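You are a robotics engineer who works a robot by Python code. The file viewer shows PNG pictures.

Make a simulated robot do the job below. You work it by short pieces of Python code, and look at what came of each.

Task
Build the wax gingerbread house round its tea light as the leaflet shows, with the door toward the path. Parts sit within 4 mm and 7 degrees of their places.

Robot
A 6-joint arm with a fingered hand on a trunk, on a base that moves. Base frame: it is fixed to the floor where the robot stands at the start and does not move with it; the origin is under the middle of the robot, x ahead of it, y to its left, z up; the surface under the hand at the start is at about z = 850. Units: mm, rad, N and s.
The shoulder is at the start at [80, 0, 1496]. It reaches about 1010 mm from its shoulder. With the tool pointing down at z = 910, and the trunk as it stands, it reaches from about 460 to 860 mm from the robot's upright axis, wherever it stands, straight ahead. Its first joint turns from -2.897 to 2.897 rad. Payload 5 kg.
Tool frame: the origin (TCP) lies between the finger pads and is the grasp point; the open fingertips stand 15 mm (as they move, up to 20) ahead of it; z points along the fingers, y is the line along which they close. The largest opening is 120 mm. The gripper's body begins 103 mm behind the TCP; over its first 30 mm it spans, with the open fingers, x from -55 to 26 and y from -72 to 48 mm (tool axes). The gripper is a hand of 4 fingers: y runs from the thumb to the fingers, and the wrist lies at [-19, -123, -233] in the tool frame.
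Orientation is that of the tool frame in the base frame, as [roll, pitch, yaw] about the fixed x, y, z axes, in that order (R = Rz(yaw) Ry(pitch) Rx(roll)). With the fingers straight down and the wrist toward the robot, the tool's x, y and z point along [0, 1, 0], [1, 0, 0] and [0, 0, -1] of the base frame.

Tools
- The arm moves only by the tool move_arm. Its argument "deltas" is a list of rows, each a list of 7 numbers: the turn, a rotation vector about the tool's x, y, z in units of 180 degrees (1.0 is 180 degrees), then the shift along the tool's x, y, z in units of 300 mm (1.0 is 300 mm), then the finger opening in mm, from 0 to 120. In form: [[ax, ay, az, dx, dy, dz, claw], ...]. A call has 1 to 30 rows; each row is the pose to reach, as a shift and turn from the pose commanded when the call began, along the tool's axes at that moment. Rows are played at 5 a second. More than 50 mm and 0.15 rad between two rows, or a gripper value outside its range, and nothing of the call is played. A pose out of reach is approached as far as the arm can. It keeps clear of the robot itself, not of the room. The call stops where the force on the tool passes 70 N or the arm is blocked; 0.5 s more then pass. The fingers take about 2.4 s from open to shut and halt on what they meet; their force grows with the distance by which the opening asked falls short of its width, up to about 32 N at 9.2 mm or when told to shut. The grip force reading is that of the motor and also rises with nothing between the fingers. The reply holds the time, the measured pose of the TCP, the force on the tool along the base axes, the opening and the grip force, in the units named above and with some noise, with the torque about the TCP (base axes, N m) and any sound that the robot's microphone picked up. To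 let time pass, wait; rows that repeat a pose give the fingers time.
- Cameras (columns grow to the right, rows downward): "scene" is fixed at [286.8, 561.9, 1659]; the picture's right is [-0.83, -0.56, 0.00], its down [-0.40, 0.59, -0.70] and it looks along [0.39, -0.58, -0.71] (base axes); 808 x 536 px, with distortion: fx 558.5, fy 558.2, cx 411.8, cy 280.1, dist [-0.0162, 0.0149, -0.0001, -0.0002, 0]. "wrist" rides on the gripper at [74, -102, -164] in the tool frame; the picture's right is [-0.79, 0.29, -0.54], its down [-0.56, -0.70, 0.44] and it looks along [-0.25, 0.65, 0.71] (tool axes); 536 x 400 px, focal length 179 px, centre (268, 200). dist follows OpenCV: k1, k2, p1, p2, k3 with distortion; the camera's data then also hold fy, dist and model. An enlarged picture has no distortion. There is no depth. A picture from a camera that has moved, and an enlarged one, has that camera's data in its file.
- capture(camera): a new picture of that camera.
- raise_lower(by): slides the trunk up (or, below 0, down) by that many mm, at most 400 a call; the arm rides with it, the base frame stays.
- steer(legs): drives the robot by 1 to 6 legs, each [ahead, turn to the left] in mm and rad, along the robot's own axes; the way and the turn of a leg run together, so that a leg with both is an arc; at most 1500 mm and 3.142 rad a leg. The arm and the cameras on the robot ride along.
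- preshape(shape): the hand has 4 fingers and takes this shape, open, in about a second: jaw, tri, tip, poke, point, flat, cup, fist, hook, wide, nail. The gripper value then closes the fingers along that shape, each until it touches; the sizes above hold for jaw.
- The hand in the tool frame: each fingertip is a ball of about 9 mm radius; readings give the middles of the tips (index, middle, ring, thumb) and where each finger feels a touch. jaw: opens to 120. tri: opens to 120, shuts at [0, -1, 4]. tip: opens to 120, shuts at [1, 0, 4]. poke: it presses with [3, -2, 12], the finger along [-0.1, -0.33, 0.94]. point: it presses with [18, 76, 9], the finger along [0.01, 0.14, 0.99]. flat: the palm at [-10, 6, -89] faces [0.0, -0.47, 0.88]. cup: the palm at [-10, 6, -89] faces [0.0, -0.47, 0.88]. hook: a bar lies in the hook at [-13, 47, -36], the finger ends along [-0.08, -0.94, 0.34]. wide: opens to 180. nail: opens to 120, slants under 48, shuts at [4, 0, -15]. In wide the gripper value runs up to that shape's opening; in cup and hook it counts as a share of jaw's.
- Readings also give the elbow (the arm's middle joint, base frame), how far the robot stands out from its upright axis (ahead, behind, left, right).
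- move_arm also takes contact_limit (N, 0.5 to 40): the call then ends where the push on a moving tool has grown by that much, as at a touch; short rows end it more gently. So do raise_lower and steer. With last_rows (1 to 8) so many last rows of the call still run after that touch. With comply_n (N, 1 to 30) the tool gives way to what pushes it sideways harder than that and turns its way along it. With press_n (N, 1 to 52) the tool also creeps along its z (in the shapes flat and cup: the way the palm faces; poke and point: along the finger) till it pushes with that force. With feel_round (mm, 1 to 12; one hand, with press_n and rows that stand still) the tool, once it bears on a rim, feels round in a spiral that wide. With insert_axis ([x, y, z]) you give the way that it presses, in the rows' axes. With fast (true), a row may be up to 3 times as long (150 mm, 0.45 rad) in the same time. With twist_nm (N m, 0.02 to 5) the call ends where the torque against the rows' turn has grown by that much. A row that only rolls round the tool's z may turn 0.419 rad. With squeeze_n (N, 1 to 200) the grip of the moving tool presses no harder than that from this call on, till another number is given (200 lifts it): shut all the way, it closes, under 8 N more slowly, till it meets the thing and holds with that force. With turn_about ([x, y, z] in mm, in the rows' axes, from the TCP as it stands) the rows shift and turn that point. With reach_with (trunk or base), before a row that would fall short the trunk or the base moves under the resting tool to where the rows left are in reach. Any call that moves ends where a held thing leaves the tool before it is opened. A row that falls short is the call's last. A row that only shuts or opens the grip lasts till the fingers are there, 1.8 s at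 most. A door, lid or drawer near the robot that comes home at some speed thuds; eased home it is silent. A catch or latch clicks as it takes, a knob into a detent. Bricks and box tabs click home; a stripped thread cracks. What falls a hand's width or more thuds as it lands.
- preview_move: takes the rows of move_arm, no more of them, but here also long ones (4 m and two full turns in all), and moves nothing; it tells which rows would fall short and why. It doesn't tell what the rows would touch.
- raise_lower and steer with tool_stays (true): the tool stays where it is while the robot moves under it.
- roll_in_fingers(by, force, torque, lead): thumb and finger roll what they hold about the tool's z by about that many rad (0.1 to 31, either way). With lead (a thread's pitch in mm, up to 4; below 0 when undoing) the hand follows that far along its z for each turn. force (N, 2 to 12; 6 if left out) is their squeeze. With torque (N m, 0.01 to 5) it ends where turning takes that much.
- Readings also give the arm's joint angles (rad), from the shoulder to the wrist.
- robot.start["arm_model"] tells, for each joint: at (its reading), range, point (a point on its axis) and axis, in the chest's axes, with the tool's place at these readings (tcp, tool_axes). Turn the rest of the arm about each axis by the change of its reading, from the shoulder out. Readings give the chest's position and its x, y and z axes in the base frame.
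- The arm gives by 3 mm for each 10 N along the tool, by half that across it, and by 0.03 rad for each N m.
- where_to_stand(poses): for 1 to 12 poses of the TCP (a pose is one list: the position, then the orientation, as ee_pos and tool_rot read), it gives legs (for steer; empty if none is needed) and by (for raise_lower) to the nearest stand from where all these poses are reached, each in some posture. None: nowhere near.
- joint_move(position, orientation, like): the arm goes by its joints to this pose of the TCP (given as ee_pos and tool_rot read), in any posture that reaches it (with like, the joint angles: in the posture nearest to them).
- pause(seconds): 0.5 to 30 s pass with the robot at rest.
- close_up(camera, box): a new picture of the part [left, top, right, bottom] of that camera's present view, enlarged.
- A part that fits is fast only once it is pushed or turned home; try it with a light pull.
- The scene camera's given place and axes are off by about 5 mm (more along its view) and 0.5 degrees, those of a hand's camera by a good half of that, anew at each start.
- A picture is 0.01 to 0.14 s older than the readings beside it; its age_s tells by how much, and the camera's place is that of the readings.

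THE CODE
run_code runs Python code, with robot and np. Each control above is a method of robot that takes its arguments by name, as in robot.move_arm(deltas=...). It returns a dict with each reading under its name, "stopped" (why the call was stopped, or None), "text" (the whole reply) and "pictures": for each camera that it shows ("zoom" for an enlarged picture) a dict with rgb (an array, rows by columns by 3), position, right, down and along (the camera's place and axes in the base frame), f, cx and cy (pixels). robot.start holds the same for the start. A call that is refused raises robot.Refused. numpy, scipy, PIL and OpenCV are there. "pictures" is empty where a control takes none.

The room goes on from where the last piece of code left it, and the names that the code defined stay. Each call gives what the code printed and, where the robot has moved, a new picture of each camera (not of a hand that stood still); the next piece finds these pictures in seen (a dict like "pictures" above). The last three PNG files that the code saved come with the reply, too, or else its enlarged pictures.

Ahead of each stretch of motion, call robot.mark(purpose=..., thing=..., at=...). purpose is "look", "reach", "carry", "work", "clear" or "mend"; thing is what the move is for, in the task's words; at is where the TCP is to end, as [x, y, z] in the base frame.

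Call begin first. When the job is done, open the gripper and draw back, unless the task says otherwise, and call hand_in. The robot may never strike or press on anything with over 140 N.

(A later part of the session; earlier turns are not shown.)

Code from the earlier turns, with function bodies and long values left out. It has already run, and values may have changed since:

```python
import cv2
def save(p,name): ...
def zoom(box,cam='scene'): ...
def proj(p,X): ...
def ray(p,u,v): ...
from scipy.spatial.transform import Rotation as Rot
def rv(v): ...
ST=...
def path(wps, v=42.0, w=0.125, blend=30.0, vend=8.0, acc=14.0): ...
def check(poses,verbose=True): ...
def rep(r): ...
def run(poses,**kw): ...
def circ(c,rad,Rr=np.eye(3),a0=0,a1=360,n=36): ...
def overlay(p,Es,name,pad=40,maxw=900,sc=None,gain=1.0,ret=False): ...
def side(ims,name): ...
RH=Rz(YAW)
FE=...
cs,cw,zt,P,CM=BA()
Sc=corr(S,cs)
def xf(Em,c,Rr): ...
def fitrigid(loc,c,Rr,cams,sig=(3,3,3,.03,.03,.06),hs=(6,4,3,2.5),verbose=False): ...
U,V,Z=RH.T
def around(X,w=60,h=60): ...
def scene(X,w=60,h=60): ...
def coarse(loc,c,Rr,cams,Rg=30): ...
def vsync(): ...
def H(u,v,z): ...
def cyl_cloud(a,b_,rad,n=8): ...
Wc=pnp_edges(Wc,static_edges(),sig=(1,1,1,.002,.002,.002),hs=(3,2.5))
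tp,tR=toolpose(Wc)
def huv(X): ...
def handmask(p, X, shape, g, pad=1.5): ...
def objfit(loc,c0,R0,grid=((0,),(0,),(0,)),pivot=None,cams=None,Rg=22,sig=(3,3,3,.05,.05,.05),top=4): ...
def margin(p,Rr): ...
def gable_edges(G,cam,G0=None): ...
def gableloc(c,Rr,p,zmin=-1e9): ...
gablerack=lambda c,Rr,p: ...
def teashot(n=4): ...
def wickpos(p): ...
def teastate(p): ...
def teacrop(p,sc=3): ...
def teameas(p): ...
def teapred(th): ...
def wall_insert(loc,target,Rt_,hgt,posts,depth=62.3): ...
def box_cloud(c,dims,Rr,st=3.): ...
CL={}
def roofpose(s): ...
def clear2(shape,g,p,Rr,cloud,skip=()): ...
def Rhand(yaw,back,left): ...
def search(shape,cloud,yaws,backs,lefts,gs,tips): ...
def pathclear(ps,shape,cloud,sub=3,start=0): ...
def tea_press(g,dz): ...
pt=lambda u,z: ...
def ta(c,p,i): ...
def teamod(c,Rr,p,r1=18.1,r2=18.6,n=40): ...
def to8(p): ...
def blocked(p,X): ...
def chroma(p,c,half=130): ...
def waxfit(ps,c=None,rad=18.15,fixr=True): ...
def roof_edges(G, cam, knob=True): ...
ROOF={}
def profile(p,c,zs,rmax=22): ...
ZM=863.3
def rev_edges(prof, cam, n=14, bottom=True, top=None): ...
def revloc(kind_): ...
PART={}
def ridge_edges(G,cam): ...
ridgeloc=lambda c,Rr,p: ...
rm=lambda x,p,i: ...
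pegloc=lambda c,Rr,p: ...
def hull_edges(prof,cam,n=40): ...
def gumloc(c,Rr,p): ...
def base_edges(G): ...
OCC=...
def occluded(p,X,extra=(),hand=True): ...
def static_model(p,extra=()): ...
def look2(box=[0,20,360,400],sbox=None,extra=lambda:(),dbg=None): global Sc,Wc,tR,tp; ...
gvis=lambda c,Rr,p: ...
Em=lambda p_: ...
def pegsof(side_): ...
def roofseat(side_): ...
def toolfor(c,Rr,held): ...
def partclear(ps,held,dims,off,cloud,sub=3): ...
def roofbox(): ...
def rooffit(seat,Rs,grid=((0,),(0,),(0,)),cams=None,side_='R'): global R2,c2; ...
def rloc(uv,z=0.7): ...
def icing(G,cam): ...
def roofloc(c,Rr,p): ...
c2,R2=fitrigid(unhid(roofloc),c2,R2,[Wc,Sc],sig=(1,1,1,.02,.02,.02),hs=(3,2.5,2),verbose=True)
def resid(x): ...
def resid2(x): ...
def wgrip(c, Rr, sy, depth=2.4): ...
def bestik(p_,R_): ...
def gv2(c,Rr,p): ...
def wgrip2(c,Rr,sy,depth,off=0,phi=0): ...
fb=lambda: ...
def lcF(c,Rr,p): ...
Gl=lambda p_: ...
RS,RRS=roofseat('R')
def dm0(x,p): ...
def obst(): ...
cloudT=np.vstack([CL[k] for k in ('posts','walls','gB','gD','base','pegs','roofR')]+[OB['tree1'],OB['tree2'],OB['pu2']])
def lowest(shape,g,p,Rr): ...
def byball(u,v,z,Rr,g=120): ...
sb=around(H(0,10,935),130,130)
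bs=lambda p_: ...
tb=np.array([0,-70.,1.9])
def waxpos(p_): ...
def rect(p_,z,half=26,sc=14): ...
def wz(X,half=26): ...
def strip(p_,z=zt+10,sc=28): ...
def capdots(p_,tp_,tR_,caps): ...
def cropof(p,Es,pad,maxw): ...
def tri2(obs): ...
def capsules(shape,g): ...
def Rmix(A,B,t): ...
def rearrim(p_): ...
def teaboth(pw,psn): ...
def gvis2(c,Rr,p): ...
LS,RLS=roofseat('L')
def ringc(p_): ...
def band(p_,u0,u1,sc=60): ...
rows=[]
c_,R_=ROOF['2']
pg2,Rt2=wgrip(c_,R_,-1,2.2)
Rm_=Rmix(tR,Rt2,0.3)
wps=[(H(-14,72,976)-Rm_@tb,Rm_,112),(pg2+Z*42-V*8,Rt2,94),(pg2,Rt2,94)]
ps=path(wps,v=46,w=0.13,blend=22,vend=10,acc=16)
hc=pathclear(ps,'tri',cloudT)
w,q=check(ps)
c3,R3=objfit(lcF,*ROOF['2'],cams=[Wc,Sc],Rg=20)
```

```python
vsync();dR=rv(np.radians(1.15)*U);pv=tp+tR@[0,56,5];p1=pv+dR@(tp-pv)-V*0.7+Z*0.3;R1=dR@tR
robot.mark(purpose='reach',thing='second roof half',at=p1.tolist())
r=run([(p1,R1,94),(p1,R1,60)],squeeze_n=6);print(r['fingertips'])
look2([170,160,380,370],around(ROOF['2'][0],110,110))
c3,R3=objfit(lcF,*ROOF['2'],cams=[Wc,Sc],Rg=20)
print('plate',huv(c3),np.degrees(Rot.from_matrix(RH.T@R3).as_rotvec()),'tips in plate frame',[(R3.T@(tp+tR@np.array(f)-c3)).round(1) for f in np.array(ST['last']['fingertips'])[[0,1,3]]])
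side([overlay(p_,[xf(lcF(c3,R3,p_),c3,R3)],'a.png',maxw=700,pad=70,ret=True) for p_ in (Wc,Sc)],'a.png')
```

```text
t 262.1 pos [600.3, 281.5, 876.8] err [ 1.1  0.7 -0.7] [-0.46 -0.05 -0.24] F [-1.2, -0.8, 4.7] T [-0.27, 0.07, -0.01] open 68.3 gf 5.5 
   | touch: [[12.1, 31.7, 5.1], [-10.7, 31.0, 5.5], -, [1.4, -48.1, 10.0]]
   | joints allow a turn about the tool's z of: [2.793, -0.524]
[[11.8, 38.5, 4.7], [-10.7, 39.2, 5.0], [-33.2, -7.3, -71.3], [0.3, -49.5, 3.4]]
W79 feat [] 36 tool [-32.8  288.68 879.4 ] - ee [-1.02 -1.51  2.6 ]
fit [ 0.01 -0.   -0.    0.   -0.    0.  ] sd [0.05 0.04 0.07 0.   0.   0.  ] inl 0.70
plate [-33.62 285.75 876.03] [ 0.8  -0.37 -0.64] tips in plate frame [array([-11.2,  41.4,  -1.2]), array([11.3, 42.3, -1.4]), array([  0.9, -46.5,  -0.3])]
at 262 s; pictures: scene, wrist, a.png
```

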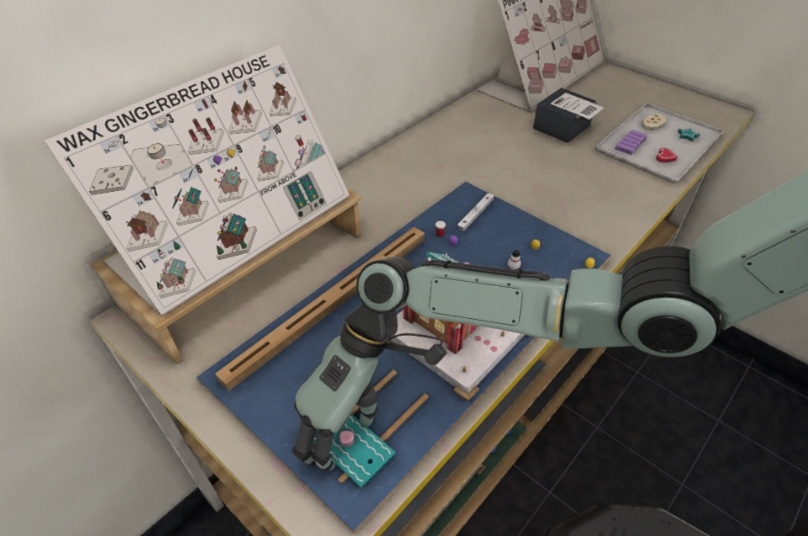

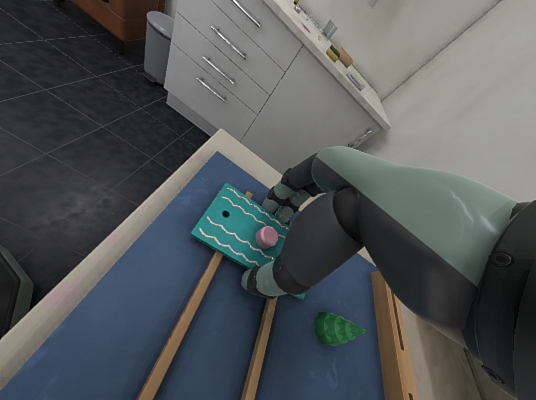

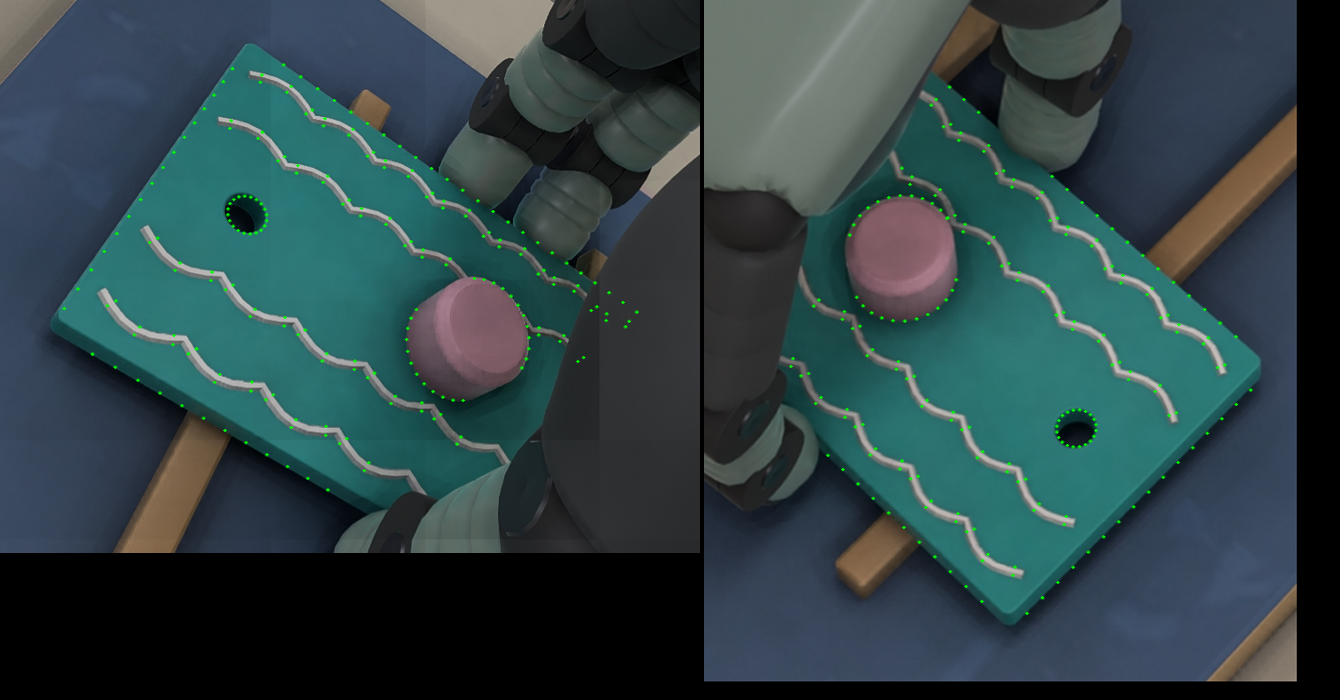

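```python
vsync();p0=tp.copy();c30=c3.copy()
pp,Rp=toolfor(LS+RLS[:,2]*27,RLS,(tR.T@(c3-tp),tR.T@R3))
robot.mark(purpose='carry',thing='second roof half',at=pp.tolist())
r=run([(p0+Z*d,tR,60) for d in (1.0,3,9,16)]);print(r['fingertips'])
look2([170,160,380,370],around(ROOF['2'][0]+Z*15,110,110))
c3,R3=objfit(lcF,c30+Z*14,R3,((-3,0,3),(0,),(0,)),cams=[Wc,Sc],Rg=20)
print('plate',huv(c3),np.degrees(Rot.from_matrix(RH.T@R3).as_rotvec()),'tips in plate frame',[(R3.T@(tp+tR@np.array(f)-c3)).round(1) for f in np.array(ST['last']['fingertips'])[[0,1,3]]])
side([overlay(p_,[xf(lcF(c3,R3,p_),c3,R3)],'a.png',maxw=700,pad=70,ret=True) for p_ in (Wc,Sc)],'a.png')
```

```text
t 263.3 pos [598.9, 279.9, 890.6] err [-0.4 -0.1 -4.8] [ 0.31 -0.02  0.07] F [0.0, 0.2, -0.3] T [-0.02, 0.01, -0.02] open 67.9 gf 6.2 
   | touch: [[11.0, 32.0, 5.3], [-11.0, 32.6, 4.7], -, [0.4, -40.6, 3.4]]
   | joints allow a turn about the tool's z of: [2.793, -0.524]
[[10.2, 39.6, 4.6], [-10.7, 39.2, 5.0], [-33.1, -6.2, -77.6], [-0.2, -47.7, 4.5]]
W80 feat [] 36 tool [-33.59 289.02 893.84] - ee [-0.35  0.52  3.24]
fit [ 0.  0. -0.  0.  0.  0.] sd [0.04 0.03 0.06 0.   0.   0.  ] inl 0.78
plate [-34.93 286.13 891.  ] [ 1.06 -1.95 -0.95] tips in plate frame [array([-9.4, 42.5, -1.3]), array([11.5, 42.3, -2.3]), array([  2. , -44.7,  -2.1])]
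at 263 s; pictures: scene, wrist, a.png
```

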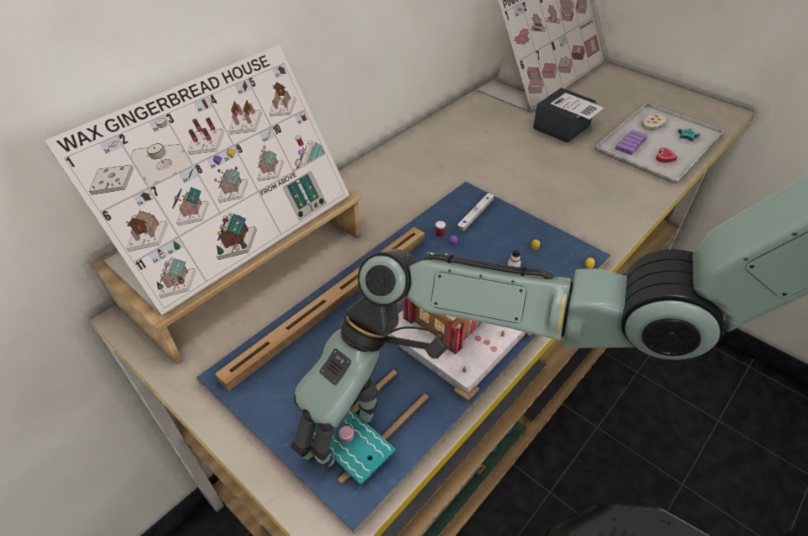

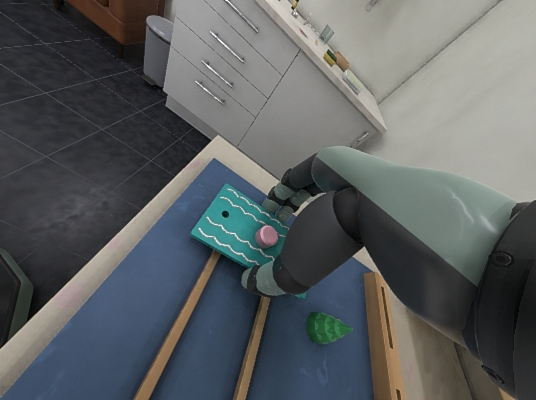

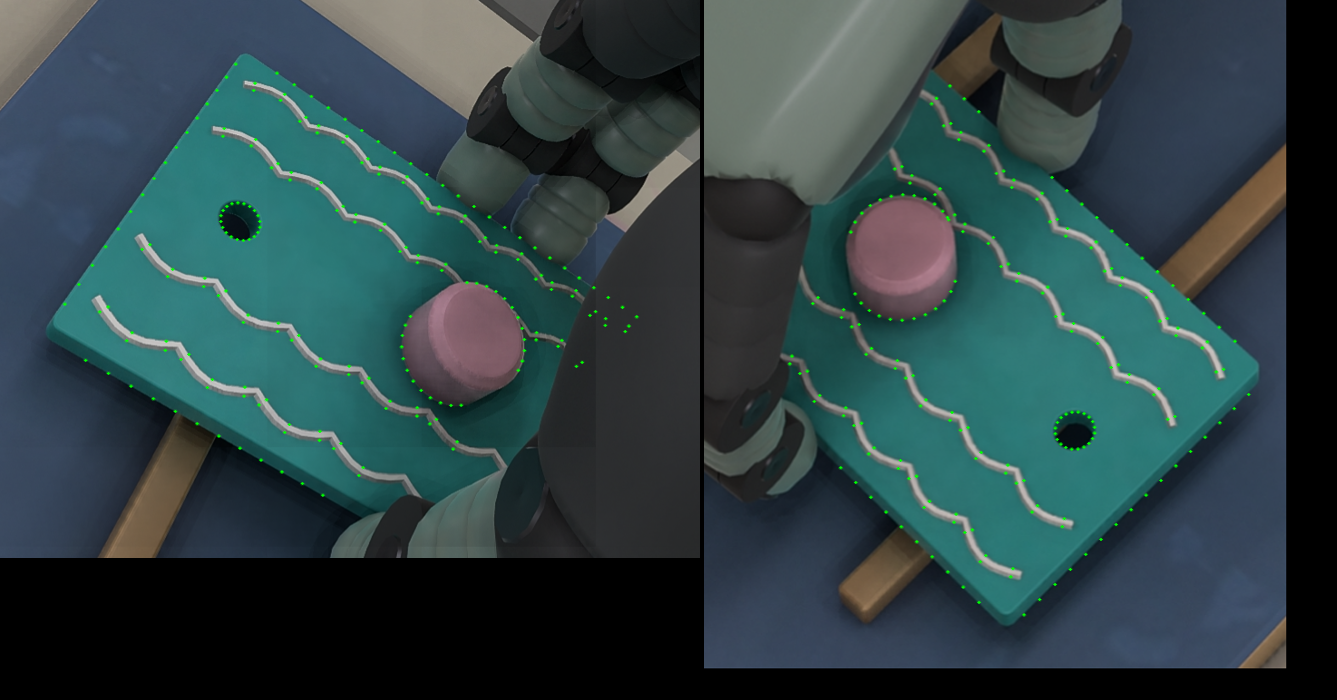

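```python
held=(tR.T@(c3-tp),tR.T@R3)
pp,Rp=toolfor(LS+RLS[:,2]*24,RLS,held)
vsync()
pm,Rm_=toolfor(LS+RLS[:,2]*52+V*14-Z*8,RLS,held)
wps=[(tp+Z*45-V*35+U*3,Rmix(tR,Rp,0.15),60),(pm,Rmix(tR,Rp,0.95),60),(pp,Rp,60)]
ps=path(wps,v=44,w=0.12,blend=28,vend=9,acc=14);w,q=check(ps)
pc=partclear(ps,held,[136.25,72,5.7],[0,0,-2.85],cloudT);hc=pathclear(ps,'tri',cloudT);print(pc,hc)
if w<0.5 and min(pc)>6 and min(hc)>6:
    robot.mark(purpose='carry',thing='second roof half',at=pp.tolist())
    r=run(ps);print(r['fingertips'])
```

```text
rows 10 ikerr 0.00 maxdq 0.12 margin 0.13 [-0.18  0.5   0.    1.33 -0.04 -1.87 -1.26]
[31.8, 35.5, 37.5, 38.2, 43.0, 52.6, 41.1, 30.0, 16.7, 8.8] [83.2, 85.4, 86.2, 76.6, 76.3, 61.0, 56.0, 52.2, 41.9, 32.7]
t 265.8 pos [607.4, 50.9, 987.1] err [ 3.1  1.  -1.6] [ 0.17  0.21 -0.04] F [0.3, -0.8, -0.7] T [0.0, -0.01, 0.04] open 68.1 gf 6.0 
   | touch: [[11.3, 32.1, 5.4], [-11.6, 31.5, 5.2], -, [-1.2, -40.5, 4.1]]
   | joints allow a turn about the tool's z of: [2.967, -0.873]
[[10.2, 39.6, 4.6], [-12.2, 39.4, 5.4], [-33.3, -4.5, -78.0], [-0.8, -47.8, 4.6]]
at 266 s; pictures: scene, wrist
```

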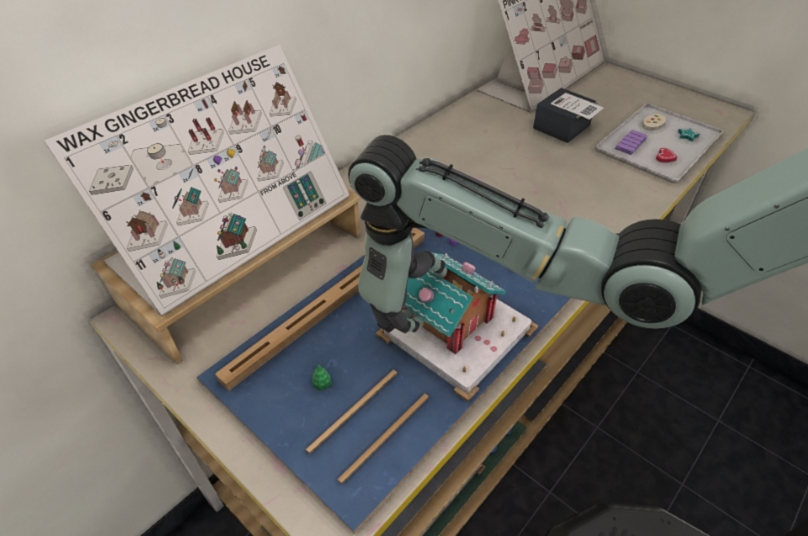

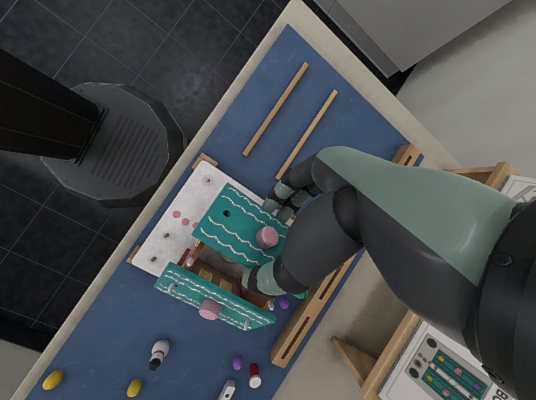

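```python
FE.pop('h2b',None);FE.pop('h2f',None)
look2([30,150,330,400],sb,extra=roofbox,dbg='dbg.png')
rooffit(LS,RLS,((-2,0,2),(-2,0,2),(0,)),cams=[Wc,Sc],side_='L')
```

```text
fit [-0.41 -0.22  0.09  0.   -0.   -0.  ] sd [0.35 0.4  0.33 0.   0.   0.  ] inl 0.95
W81 feat ['dot2', 'dot3', 'rh1'] 333 tool [  4.25  61.12 987.92] - ee [-0.48 -1.35  0.82]
fit [ 0.  0.  0. -0. -0.  0.] sd [0.03 0.04 0.09 0.   0.   0.  ] inl 0.86
in tool [ 0.96 -3.3   1.93] slip deg [-0.33  2.97  0.45] 
offset (along, across, normal) [ 3.04  0.13 24.2 ] rot [-0.26  3.36  0.57]
at 266 s; pictures: dbg.png, a.png
```

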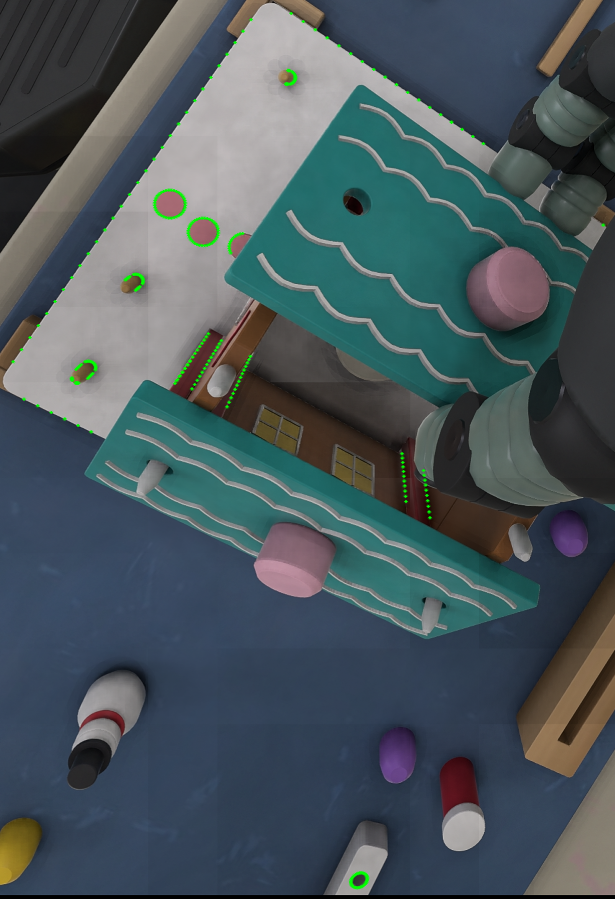

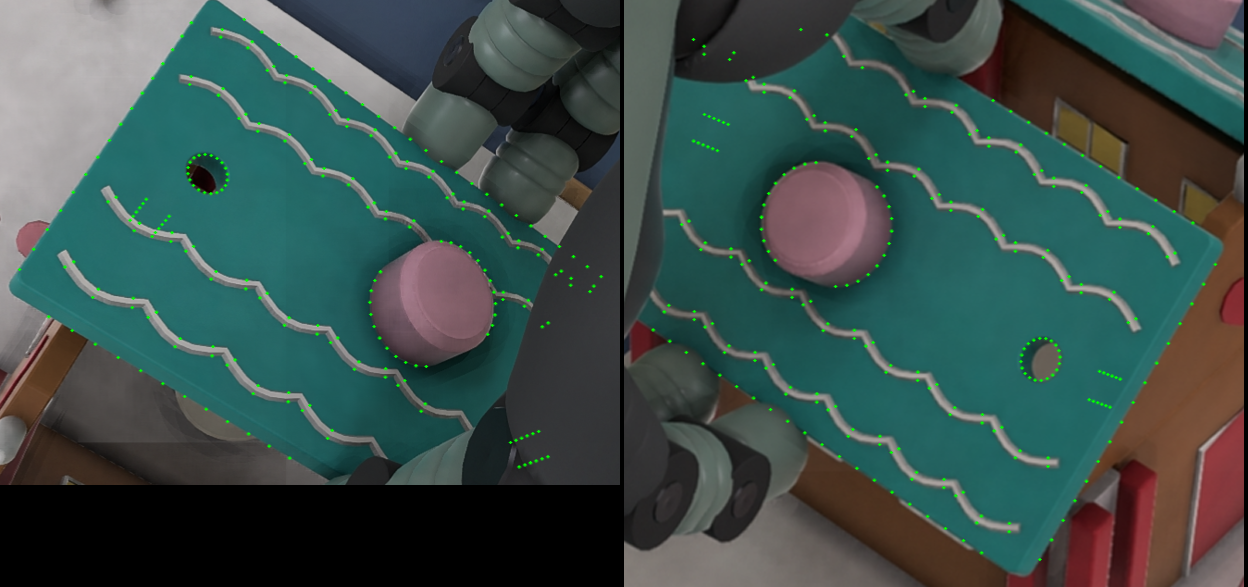

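```python
held=(tR.T@(c2-tp),tR.T@R2)
p1,R1=toolfor(LS+RLS[:,2]*20.5,RLS,held);p2,_=toolfor(LS+RLS[:,2]*0.6,RLS,held)
vsync()
robot.mark(purpose='carry',thing='second roof half',at=p2.tolist())
ps=[(p1,R1,60)]+[(p2+RLS[:,2]*d,R1,60) for d in (16.5,12,7.2,3,0)]
r=run(ps,contact_limit=4)
look2([110,150,330,360],sb,extra=roofbox)
rooffit(LS,RLS,((-2,0,2),(-2,0,2),(0,)),cams=[Wc,Sc],side_='L')
```

```text
t 267.3 pos [603.5, 36.0, 968.2] err [ 1.8  1.1 -1.8] [-0.2 -0.1  0.4] F [0.1, 0.0, 0.3] T [0.0, 0.01, -0.02] open 68.1 gf 5.7 
   | touch: [[11.1, 31.8, 5.5], [-11.9, 32.5, 4.8], -, [-0.9, -39.4, 3.6]]
   | joints allow a turn about the tool's z of: [2.967, -0.873]
fit [-0.46  0.13  0.46 -0.   -0.    0.  ] sd [0.54 0.52 0.25 0.   0.   0.  ] inl 0.90
W82 feat ['dot1', 'dot2', 'dot3'] 273 tool [  1.84  45.64 969.95] - ee [-0.95 -1.49  1.75]
fit [ 0.    0.    0.01 -0.   -0.    0.  ] sd [0.03 0.04 0.1  0.   0.   0.  ] inl 0.83
in tool [ 0.99 -3.32  1.77] slip deg [ 0.1  -0.01  0.02] 
offset (along, across, normal) [ 0.85 -0.2   0.57] rot [-0.23 -0.25  0.19]
at 267 s; pictures: scene, wrist, a.png
```

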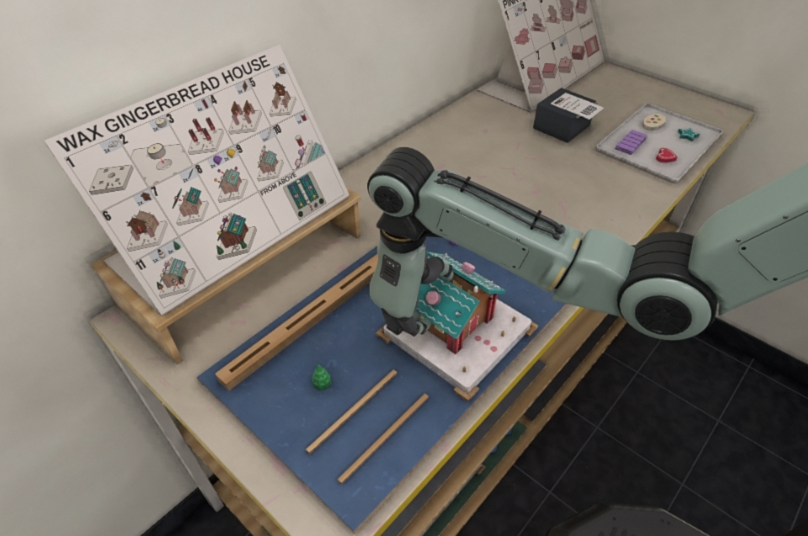

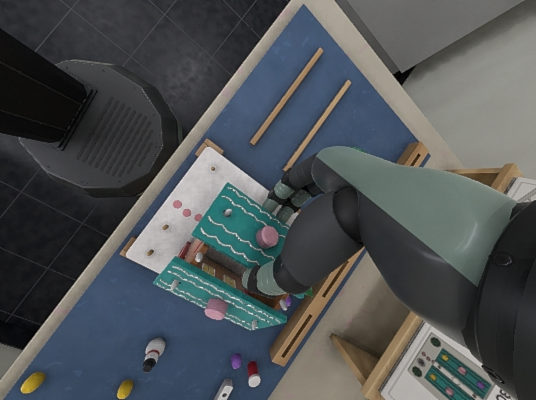

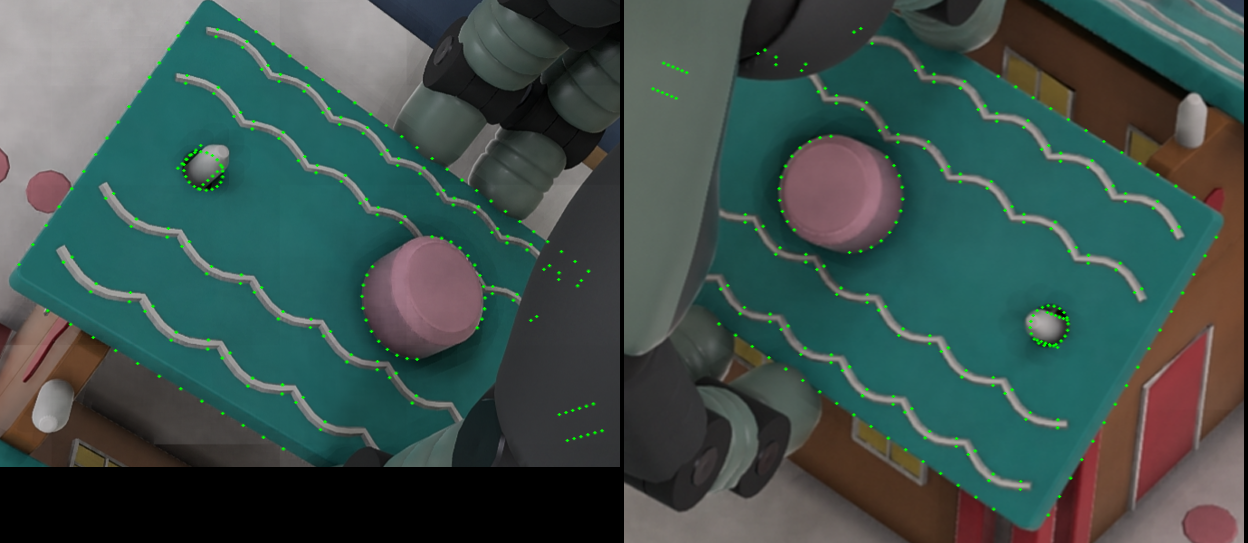

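```python
look2([10,150,330,400],extra=roofbox)
def partfit(k,cams,Rg=14):
    loc={'y':gumloc,'p':gumloc,'c':revloc('chim'),'t':revloc('tree'),'s':revloc('snow')}[k[0]]
    c=coarse(loc,PART[k],np.eye(3),cams,Rg);c[2]=ZM+0.1
    c,Rr=fitrigid(loc,c,np.eye(3),cams,sig=(3,3,.15,1e-4,1e-4,1e-4));return c,loc
ims=[]
for k in ('y1','y2','pu1','chim','snow'):
    S_=scene(PART[k]+Z*10,44,44);c,loc=partfit(k,[Wc,S_]);print(k,c,c-PART[k]);PART[k]=c
    ims+=[np.vstack([cv2.resize(overlay(p_,[xf(loc(c,np.eye(3),p_),c,np.eye(3))],'a.png',maxw=260,pad=25,ret=True),(260,260)) for p_ in (Wc,S_)])]
side(ims,'a.png')
def gseat(side_,k):
    a,d=pegsof(side_)[0 if k=='B' else 1];n=rv(np.radians(40 if side_=='R' else -40)*U)@Z;return a+n*5.7,n
for k in ('y1','y2','pu1','pu2'):
    print(k,huv(PART[k]),[(y,margin(PART[k]+Z*3,Rhand(y,0,0))) for y in (-30,0,30,60,90)])
for s in 'RL':
  for k in 'DB':
    X,n=gseat(s,k);print(s,k,huv(X),[(y,margin(X+n*3,Rhand(y,0,40 if s=='L' else -40))) for y in (-30,0,30,60,90)])
```

```text
fit [-0.2   0.   -0.16 -0.   -0.    0.  ] sd [0.35 0.34 0.24 0.   0.   0.  ] inl 0.92
W83 feat ['dot1', 'dot2', 'dot3', 'rh1'] 308 tool [  1.93  45.42 969.96] - ee [-0.88 -1.72  1.76]
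y1 [ 555.2  -282.49  863.4 ] [-0.35 11.67 -0.22]
y2 [ 440.28 -309.19  863.41] [-0.63 -2.1  -0.16]
pu1 [ 703.35 -207.74  863.4 ] [ 0.1  -0.1  -0.15]
chim [ 740.72 -214.65  863.37] [ 0.09 -0.19  0.06]
snow [ 565.48 -216.41  863.39] [-0.17 -0.22 -0.05]
y1 [  -4.57 -274.81  863.4 ] [(-30, 'e0 m1.07 j5 elb1.45'), (0, 'e0 m0.99 j5 elb1.37'), (30, 'e0 m0.75 j5 elb1.15'), (60, 'e0 m0.55 j5 elb0.79'), (90, 'e11 m0.17 j3 elb0.21')]
y2 [-115.13 -315.99  863.41] [(-30, 'e0 m0.90 j3 elb1.66'), (0, 'e0 m0.85 j5 elb1.56'), (30, 'e0 m0.57 j5 elb1.37'), (60, 'e0 m0.34 j5 elb1.11'), (90, 'e0 m0.19 j5 elb0.83')]
pu1 [ 132.8  -181.72  863.4 ] [(-30, 'e0 m0.98 j3 elb1.02'), (0, 'e0 m0.95 j3 elb0.98'), (30, 'e0 m0.65 j3 elb0.68'), (60, 'e24 m0.17 j3 elb0.21'), (90, 'e63 m0.17 j3 elb0.21')]
pu2 [146.58 -45.12 863.27] [(-30, 'e0 m0.93 j3 elb0.96'), (0, 'e0 m0.98 j3 elb1.02'), (30, 'e0 m0.80 j3 elb0.83'), (60, 'e8 m0.17 j3 elb0.21'), (90, 'e49 m0.17 j3 elb0.21')]
R D [-50.35 -42.14 970.49] [(-30, 'e0 m0.63 j5 elb1.88'), (0, 'e0 m0.68 j5 elb1.74'), (30, 'e0 m0.53 j5 elb1.50'), (60, 'e0 m0.29 j5 elb1.20'), (90, 'e0 m0.06 j5 elb0.89')]
R B [ 49.89 -42.67 970.31] [(-30, 'e0 m0.70 j5 elb1.59'), (0, 'e0 m0.78 j5 elb1.45'), (30, 'e0 m0.65 j5 elb1.16'), (60, 'e0 m0.43 j5 elb0.70'), (90, 'e21 m0.17 j3 elb0.21')]
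L D [-50.12  41.98 970.31] [(-30, 'e0 m0.34 j5 elb1.46'), (0, 'e0 m0.51 j5 elb1.69'), (30, 'e0 m0.51 j5 elb1.79'), (60, 'e0 m0.33 j5 elb1.74'), (90, 'e0 m0.11 j5 elb1.54')]
L B [ 50.17  41.46 969.95] [(-30, 'e0 m0.49 j5 elb1.14'), (0, 'e0 m0.65 j5 elb1.40'), (30, 'e0 m0.62 j5 elb1.49'), (60, 'e0 m0.45 j5 elb1.39'), (90, 'e0 m0.28 j5 elb1.12')]
at 267 s; pictures: a.png
```

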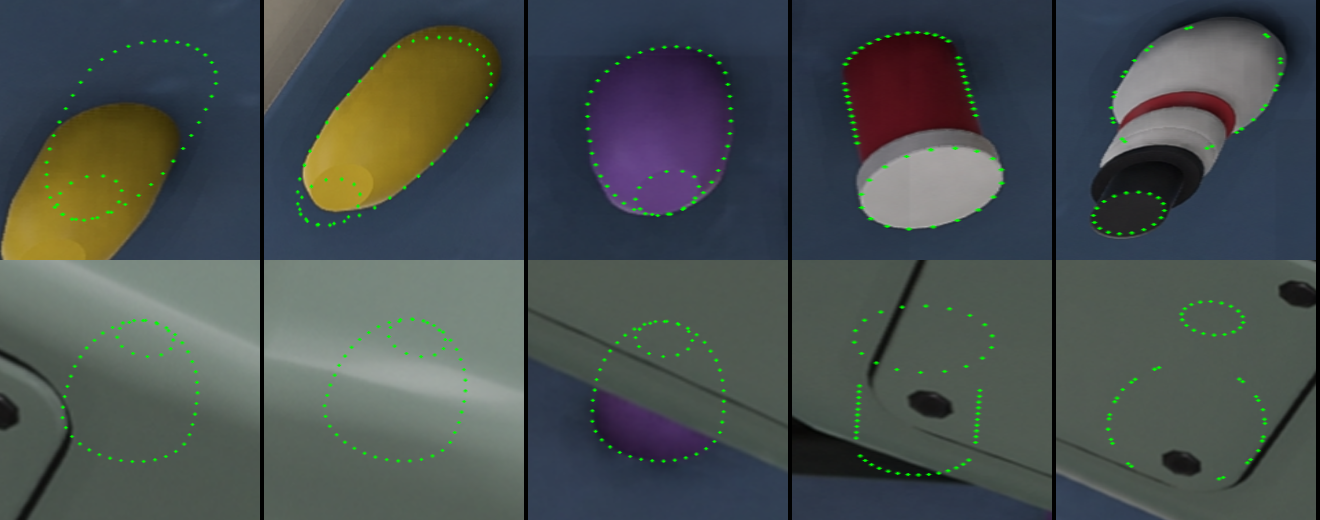

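```python
PART['y1']=np.array([555.55,-294.15,863.4]);PART['y2']=np.array([440.91,-307.08,863.4])
for k in ('y1','y2'):
    c,_=fitrigid(gumloc,PART[k],np.eye(3),[Wc],sig=(3,3,.15,1e-4,1e-4,1e-4));print(k,c-PART[k])
OB=obst();OCC.append((LS-RLS[:,2]*2.85,np.array([140.,76,9]),RLS))
KN=np.vstack([cyl_cloud(RS,RS+RRS[:,2]*12,11,4),cyl_cloud(LS,LS+RLS[:,2]*12,11,4)])
HOUSE=np.vstack([CL[k] for k in ('posts','walls','gB','gD','base','pegs','roofR','roofL')]+[KN])
def gramp(ps,g0,g1,rate=10.):
    return [(p,R_,float(g1 if abs(g1-g0)<=rate*(i+1) else g0+np.sign(g1-g0)*rate*(i+1))) for i,(p,R_,g) in enumerate(ps)]
vsync();sav=dict(ST)
pret=tp+RLS[:,2]*40;R0_=tR.copy()
ps0=[(tp.copy(),R0_,86)]+[(tp+RLS[:,2]*d,R0_,86) for d in (7,21,34,40)]
ST['p']=pret;ST['g']=120
Rp=Rhand(0,0,0);pre=PART['y1']+Z*30
wps=[(H(-5,30,1046),Rmix(R0_,Rp,0.3),100),(H(-8,-70,1035),Rmix(R0_,Rp,0.62),60),(pre+Z*45+V*18,Rp,30),(pre,Rp,30)]
ps=gramp(path(wps,v=48,w=0.145,blend=30,vend=12,acc=18),120,30);w,q=check(ps)
cl=np.vstack([HOUSE,OB['snow']]);hc=pathclear(ps,'tip',cl);print(hc,[g for _,_,g in ps])
ST.update(sav)
if w<0.5 and min(hc)>8:
    robot.mark(purpose='clear',thing='second roof half',at=pret.tolist())
    r=run(ps0)
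    robot.mark(purpose='reach',thing='yellow gumdrop',at=pre.tolist())
    r=robot.preshape(shape='nail');ST['g']=120;rep(r)
    r=run([(p,R_,30) for p,R_,g in ps]);print(r['fingertips'])
```

```text
y1 [-0.02 -0.18 -0.01]
y2 [-0.15  0.11 -0.02]
rows 16 ikerr 0.00 maxdq 0.10 margin 0.11 [ 0.7   0.2   0.    1.43  0.38 -1.1  -0.66]
[38.0, 34.3, 27.0, 26.6, 25.9, 21.0, 21.4, 22.6, 28.0, 40.8, 65.4, 47.4, 41.0, 44.3, 53.2, 57.1] [110.0, 100.0, 90.0, 80.0, 70.0, 60.0, 50.0, 40.0, 30.0, 30.0, 30.0, 30.0, 30.0, 30.0, 30.0, 30.0]
t 269.6 pos [605.8, 62.2, 1000.2] err [-0.3  2.4 -0.4] [-0.14 -0.12  0.2 ] F [0.2, 0.2, 0.3] T [-0.01, -0.01, 0.0] open 86.8 gf 0.1 
   | joints allow a turn about the tool's z of: [2.967, -1.047]
t 270.5 pos [605.8, 62.0, 1000.1] err [-0.3  2.2 -0.5] [-0.14 -0.12  0.2 ] F [0.3, -0.2, -0.4] T [0.01, -0.02, 0.0] open 109.2 gf 0.1 
t 274.3 pos [554.9, -291.8, 892.0] err [-0.6  2.3 -1.4] [ 0.2  -0.23  0.14] F [-1.1, -0.2, 1.1] T [0.03, 0.0, 0.01] open 29.7 gf 0.1 
   | joints allow a turn about the tool's z of: [2.618, -1.396]
[[2.6, 23.8, -15.1], [-10.5, -5.2, -54.9], [-32.9, -7.8, -64.8], [2.6, -24.5, -16.3]]
at 274 s; pictures: scene, wrist
```

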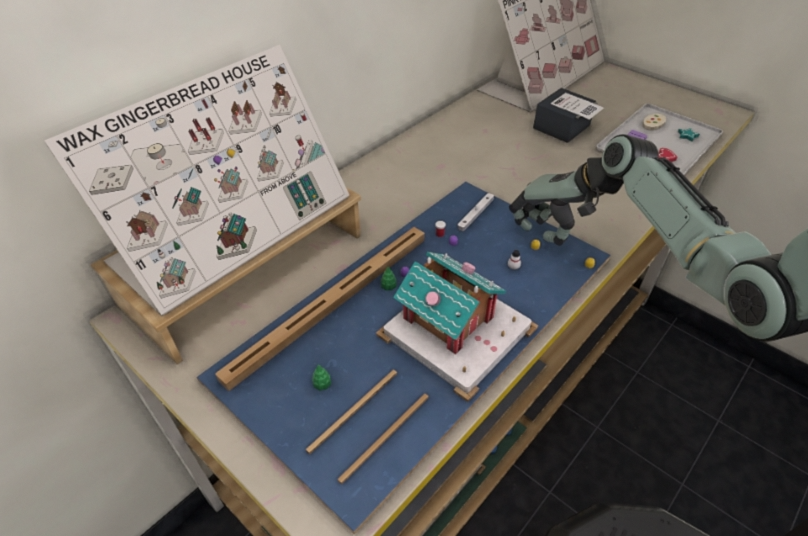

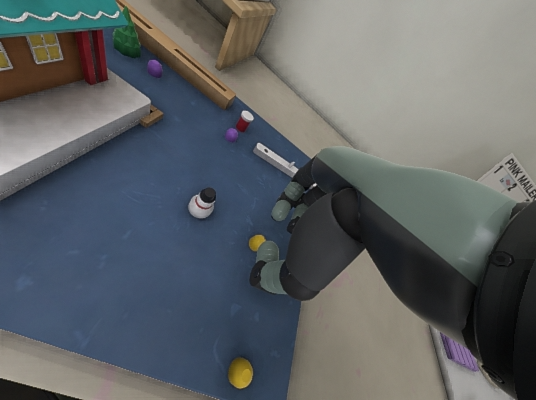

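```python
_hm=handmask
def handmask(p,X,shape,g,m=2): return _hm(p,X,'tip' if shape=='nail' else shape,g,m)
look2([0,20,330,400],around(PART['y1']+Z*30,80,80))
ft=np.array(ST['last']['fingertips'])
def sph(p_,X,rad=9): return circ(X,rad,np.linalg.qr(np.c_[p_['position']-X,np.eye(3)[:,:2]])[0][:,[1,2,0]],n=24)
Es=lambda p_:[sph(p_,tp+tR@ft[0]),sph(p_,tp+tR@ft[3]),xf(gumloc(PART['y1'],np.eye(3),p_),PART['y1'],np.eye(3))]
side([overlay(p_,Es(p_),'a.png',maxw=750,pad=70,ret=True) for p_ in (Wc,Sc)],'a.png')
```

```text
fit [-0.8   0.89  0.75 -0.    0.   -0.  ] sd [0.36 0.51 0.49 0.   0.   0.  ] inl 0.89
W84 feat ['rh1'] 102 tool [  -2.73 -285.08  893.07] - ee [ 0.81 -1.11  1.07]
at 274 s; pictures: a.png
```

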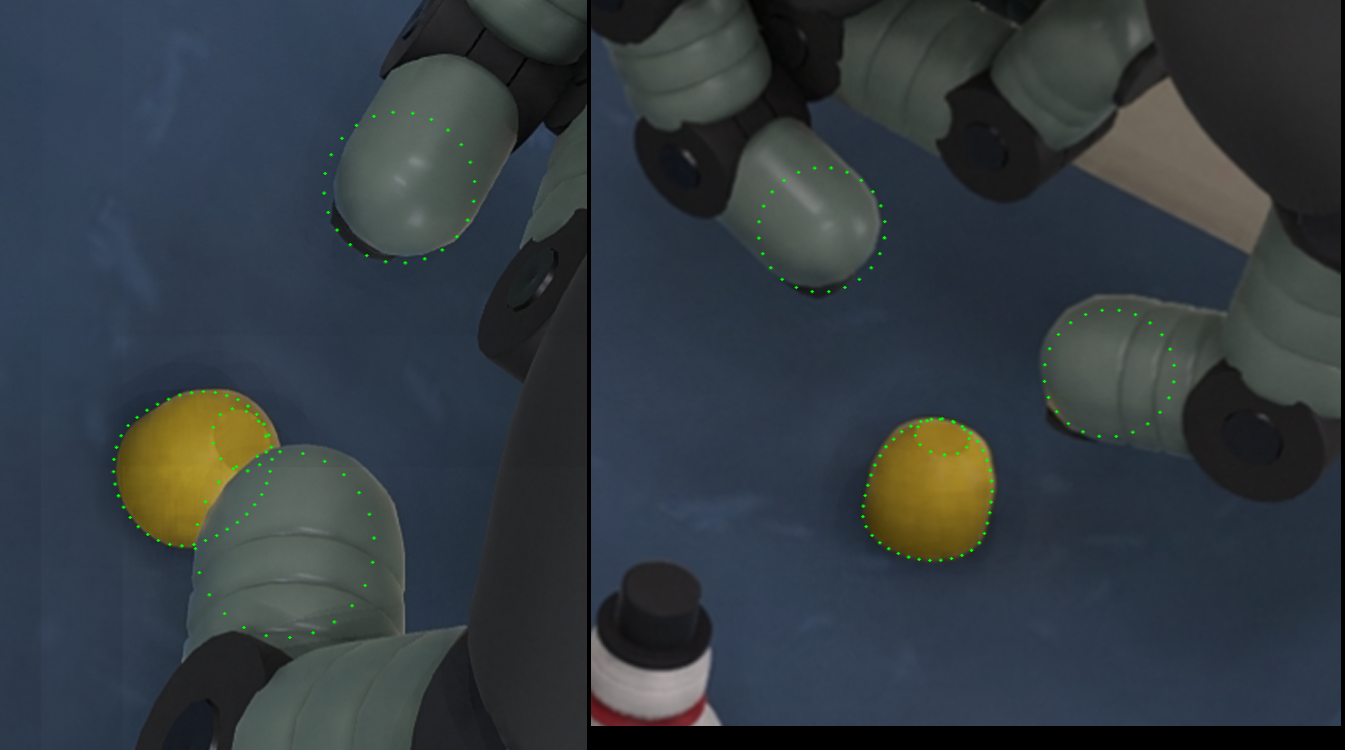

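```python
q2=cropof(Sc,Es(Sc),70,750);q1=cropof(Wc,Es(Wc),70,750)
def onplane(p,uv,x0):
    d=tR.T@ray(p,*uv);o=tR.T@(p['position']-tp);return o+d*(x0-o[0])/d[0]
print('index IP',onplane(q2,(89,167),2.6+10.5),'nail edge',onplane(q2,(227,296),2.6+4),onplane(q1,(340,238),2.6+4))
print('thumb IP',onplane(q2,(661,437),2.6+11),'nail tip',onplane(q2,(457,420),2.6+6),'nail rear',onplane(q2,(500,440),2.6+6))
c=PART['y1'];c,_=fitrigid(lambda c,Rr,p:(lambda E:E[~handmask(p,E[:,:3]+c,'tip',30,0)] if p is Wc else E)(gumloc(c,Rr,p)),c,np.eye(3),[Wc,Sc],sig=(3,3,.15,1e-4,1e-4,1e-4));print(c,tR.T@(c-tp))
z=zoom([float(x) for x in (505,205,572,250)]);save(np.clip(z['rgb']*1.7,0,255).astype(np.uint8),'a.png')
```

```text
index IP [ 13.1   42.59 -22.7 ] nail edge [ 6.6  20.17 -7.04] [  6.6   14.13 -12.91]
thumb IP [ 13.6  -51.96 -28.09] nail tip [  8.6  -19.87  -8.48] nail rear [  8.6  -26.93  -8.95]
[ 555.61 -294.56  863.35] [-1.84  0.   29.7 ]
at 274 s; pictures: a.png
```

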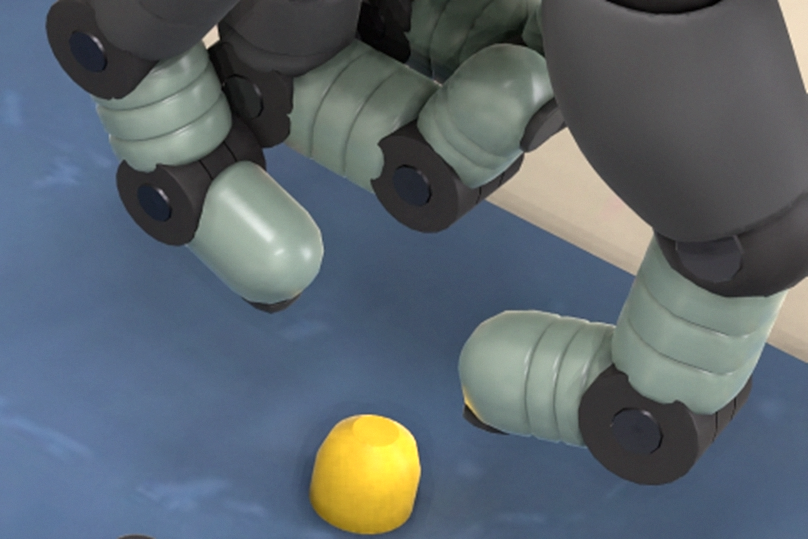

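```python
PART['y1']=c
NP=np.array([3.1,-0.35,0.]);Rp=Rhand(0,0,0)
pgm=c-Rp@(NP+[0,0,-5.5])
vsync()
robot.mark(purpose='reach',thing='yellow gumdrop',at=pgm.tolist())
r=run([(pgm+Z*d+(tp-pgm)*[1,1,0]*k,Rp,30) for d,k in ((26,0.4),(13,0),(4,0),(0,0))]);print(r['fingertips'])
look2([0,20,330,400],around(PART['y1']+Z*12,70,70))
ft=np.array(ST['last']['fingertips']);print('ball heights',[(tp+tR@f)[2]-ZM for f in ft[[0,3]]],'gum in tool',tR.T@(c-tp))
side([overlay(p_,Es(p_),'a.png',maxw=700,pad=70,ret=True) for p_ in (Wc,Sc)],'a.png')
```

```text
t 275.5 pos [554.6, -296.4, 857.0] err [-1.   1.3 -0.9] [-0.15  0.17 -0.09] F [-0.6, -0.1, 0.0] T [-0.01, -0.02, -0.01] open 29.7 gf 0.0 
   | joints allow a turn about the tool's z of: [2.269, -1.222]
[[2.6, 23.8, -15.1], [-10.5, -5.2, -54.9], [-32.9, -7.8, -64.8], [2.6, -24.5, -16.3]]
fit [-0.45  0.21  0.18  0.   -0.   -0.  ] sd [0.35 0.55 0.49 0.   0.   0.  ] inl 0.93
W85 feat ['rh1'] 71 tool [  -2.34 -290.09  857.82] - ee [ 0.85 -1.52  0.82]
ball heights [np.float64(9.507883270452226), np.float64(10.934781264041817)] gum in tool [ 3.35 -0.3  -5.53]
at 276 s; pictures: scene, wrist, a.png
```

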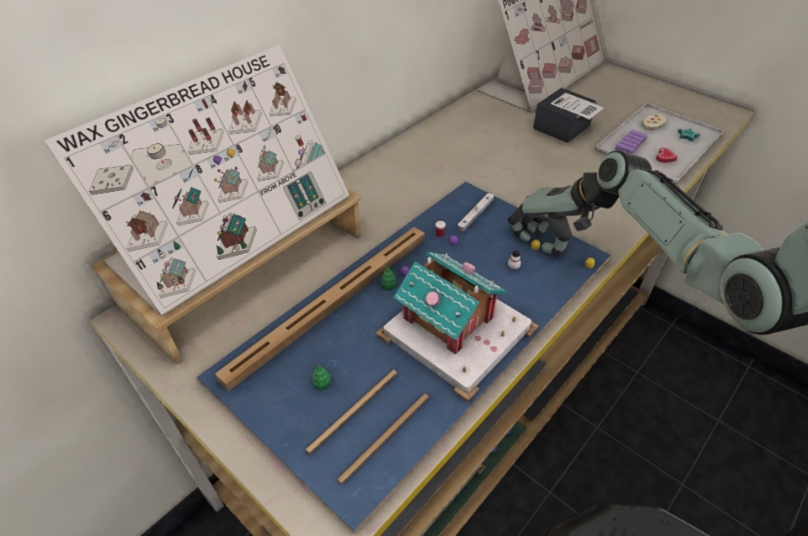

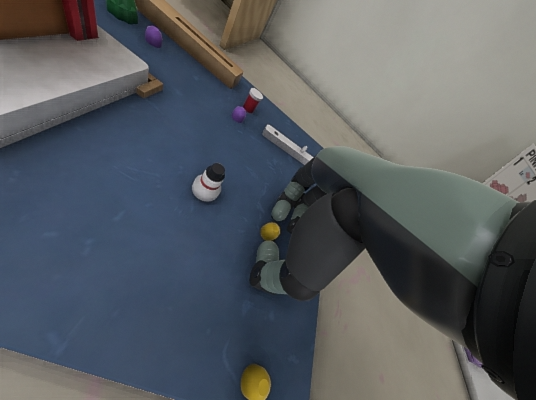

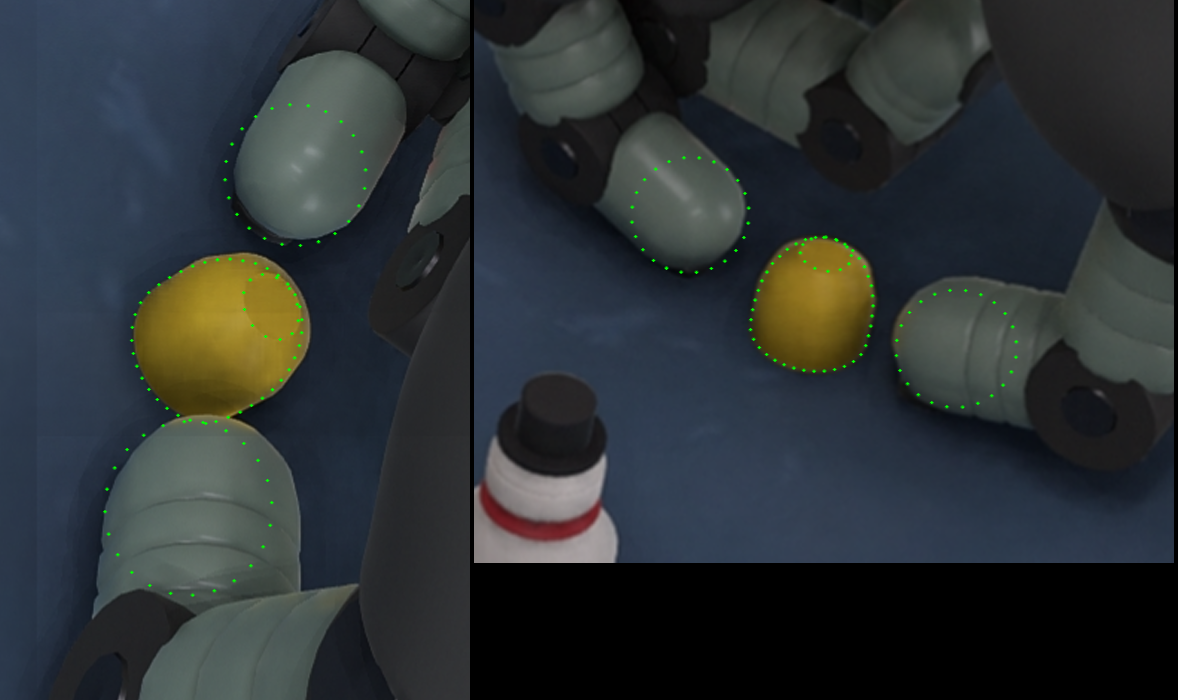

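```python
vsync();p1=tp-Z*0.9
r=run([(p1,tR,30),(p1,tR,0)],squeeze_n=2.5);print(r['fingertips'])
look2([0,20,330,400],around(PART['y1']+Z*12,70,70))
ft=np.array(ST['last']['fingertips']);print('ball heights',[(tp+tR@f)[2]-ZM for f in ft[[0,3]]],'gum in tool',tR.T@(c-tp))
side([overlay(p_,Es(p_),'a.png',maxw=700,pad=70,ret=True) for p_ in (Wc,Sc)],'a.png')
```

```text
t 277.4 pos [554.8, -296.1, 856.1] err [-0.7  1.8 -0.8] [-0.19 -0.1  -0.1 ] F [0.5, 0.2, 1.4] T [0.04, -0.03, -0.01] open 12.3 gf 2.3 
   | touch: [[4.6, 7.1, -12.3], -, -, [4.3, -10.1, -14.9]]
   | joints allow a turn about the tool's z of: [2.269, -1.222]
[[4.2, 14.4, -14.2], [-11.0, -5.2, -59.3], [-32.3, -8.2, -69.8], [3.0, -17.9, -16.2]]
fit [-1.75  0.72  0.95 -0.   -0.   -0.  ] sd [0.35 0.55 0.49 0.   0.   0.  ] inl 0.92
W86 feat ['rh1'] 72 tool [  -2.37 -290.08  857.03] - ee [ 0.63 -1.81  0.93]
ball heights [np.float64(7.888257019974958), np.float64(9.969906562521714)] gum in tool [ 3.34 -0.27 -6.33]
at 277 s; pictures: scene, wrist, a.png
```

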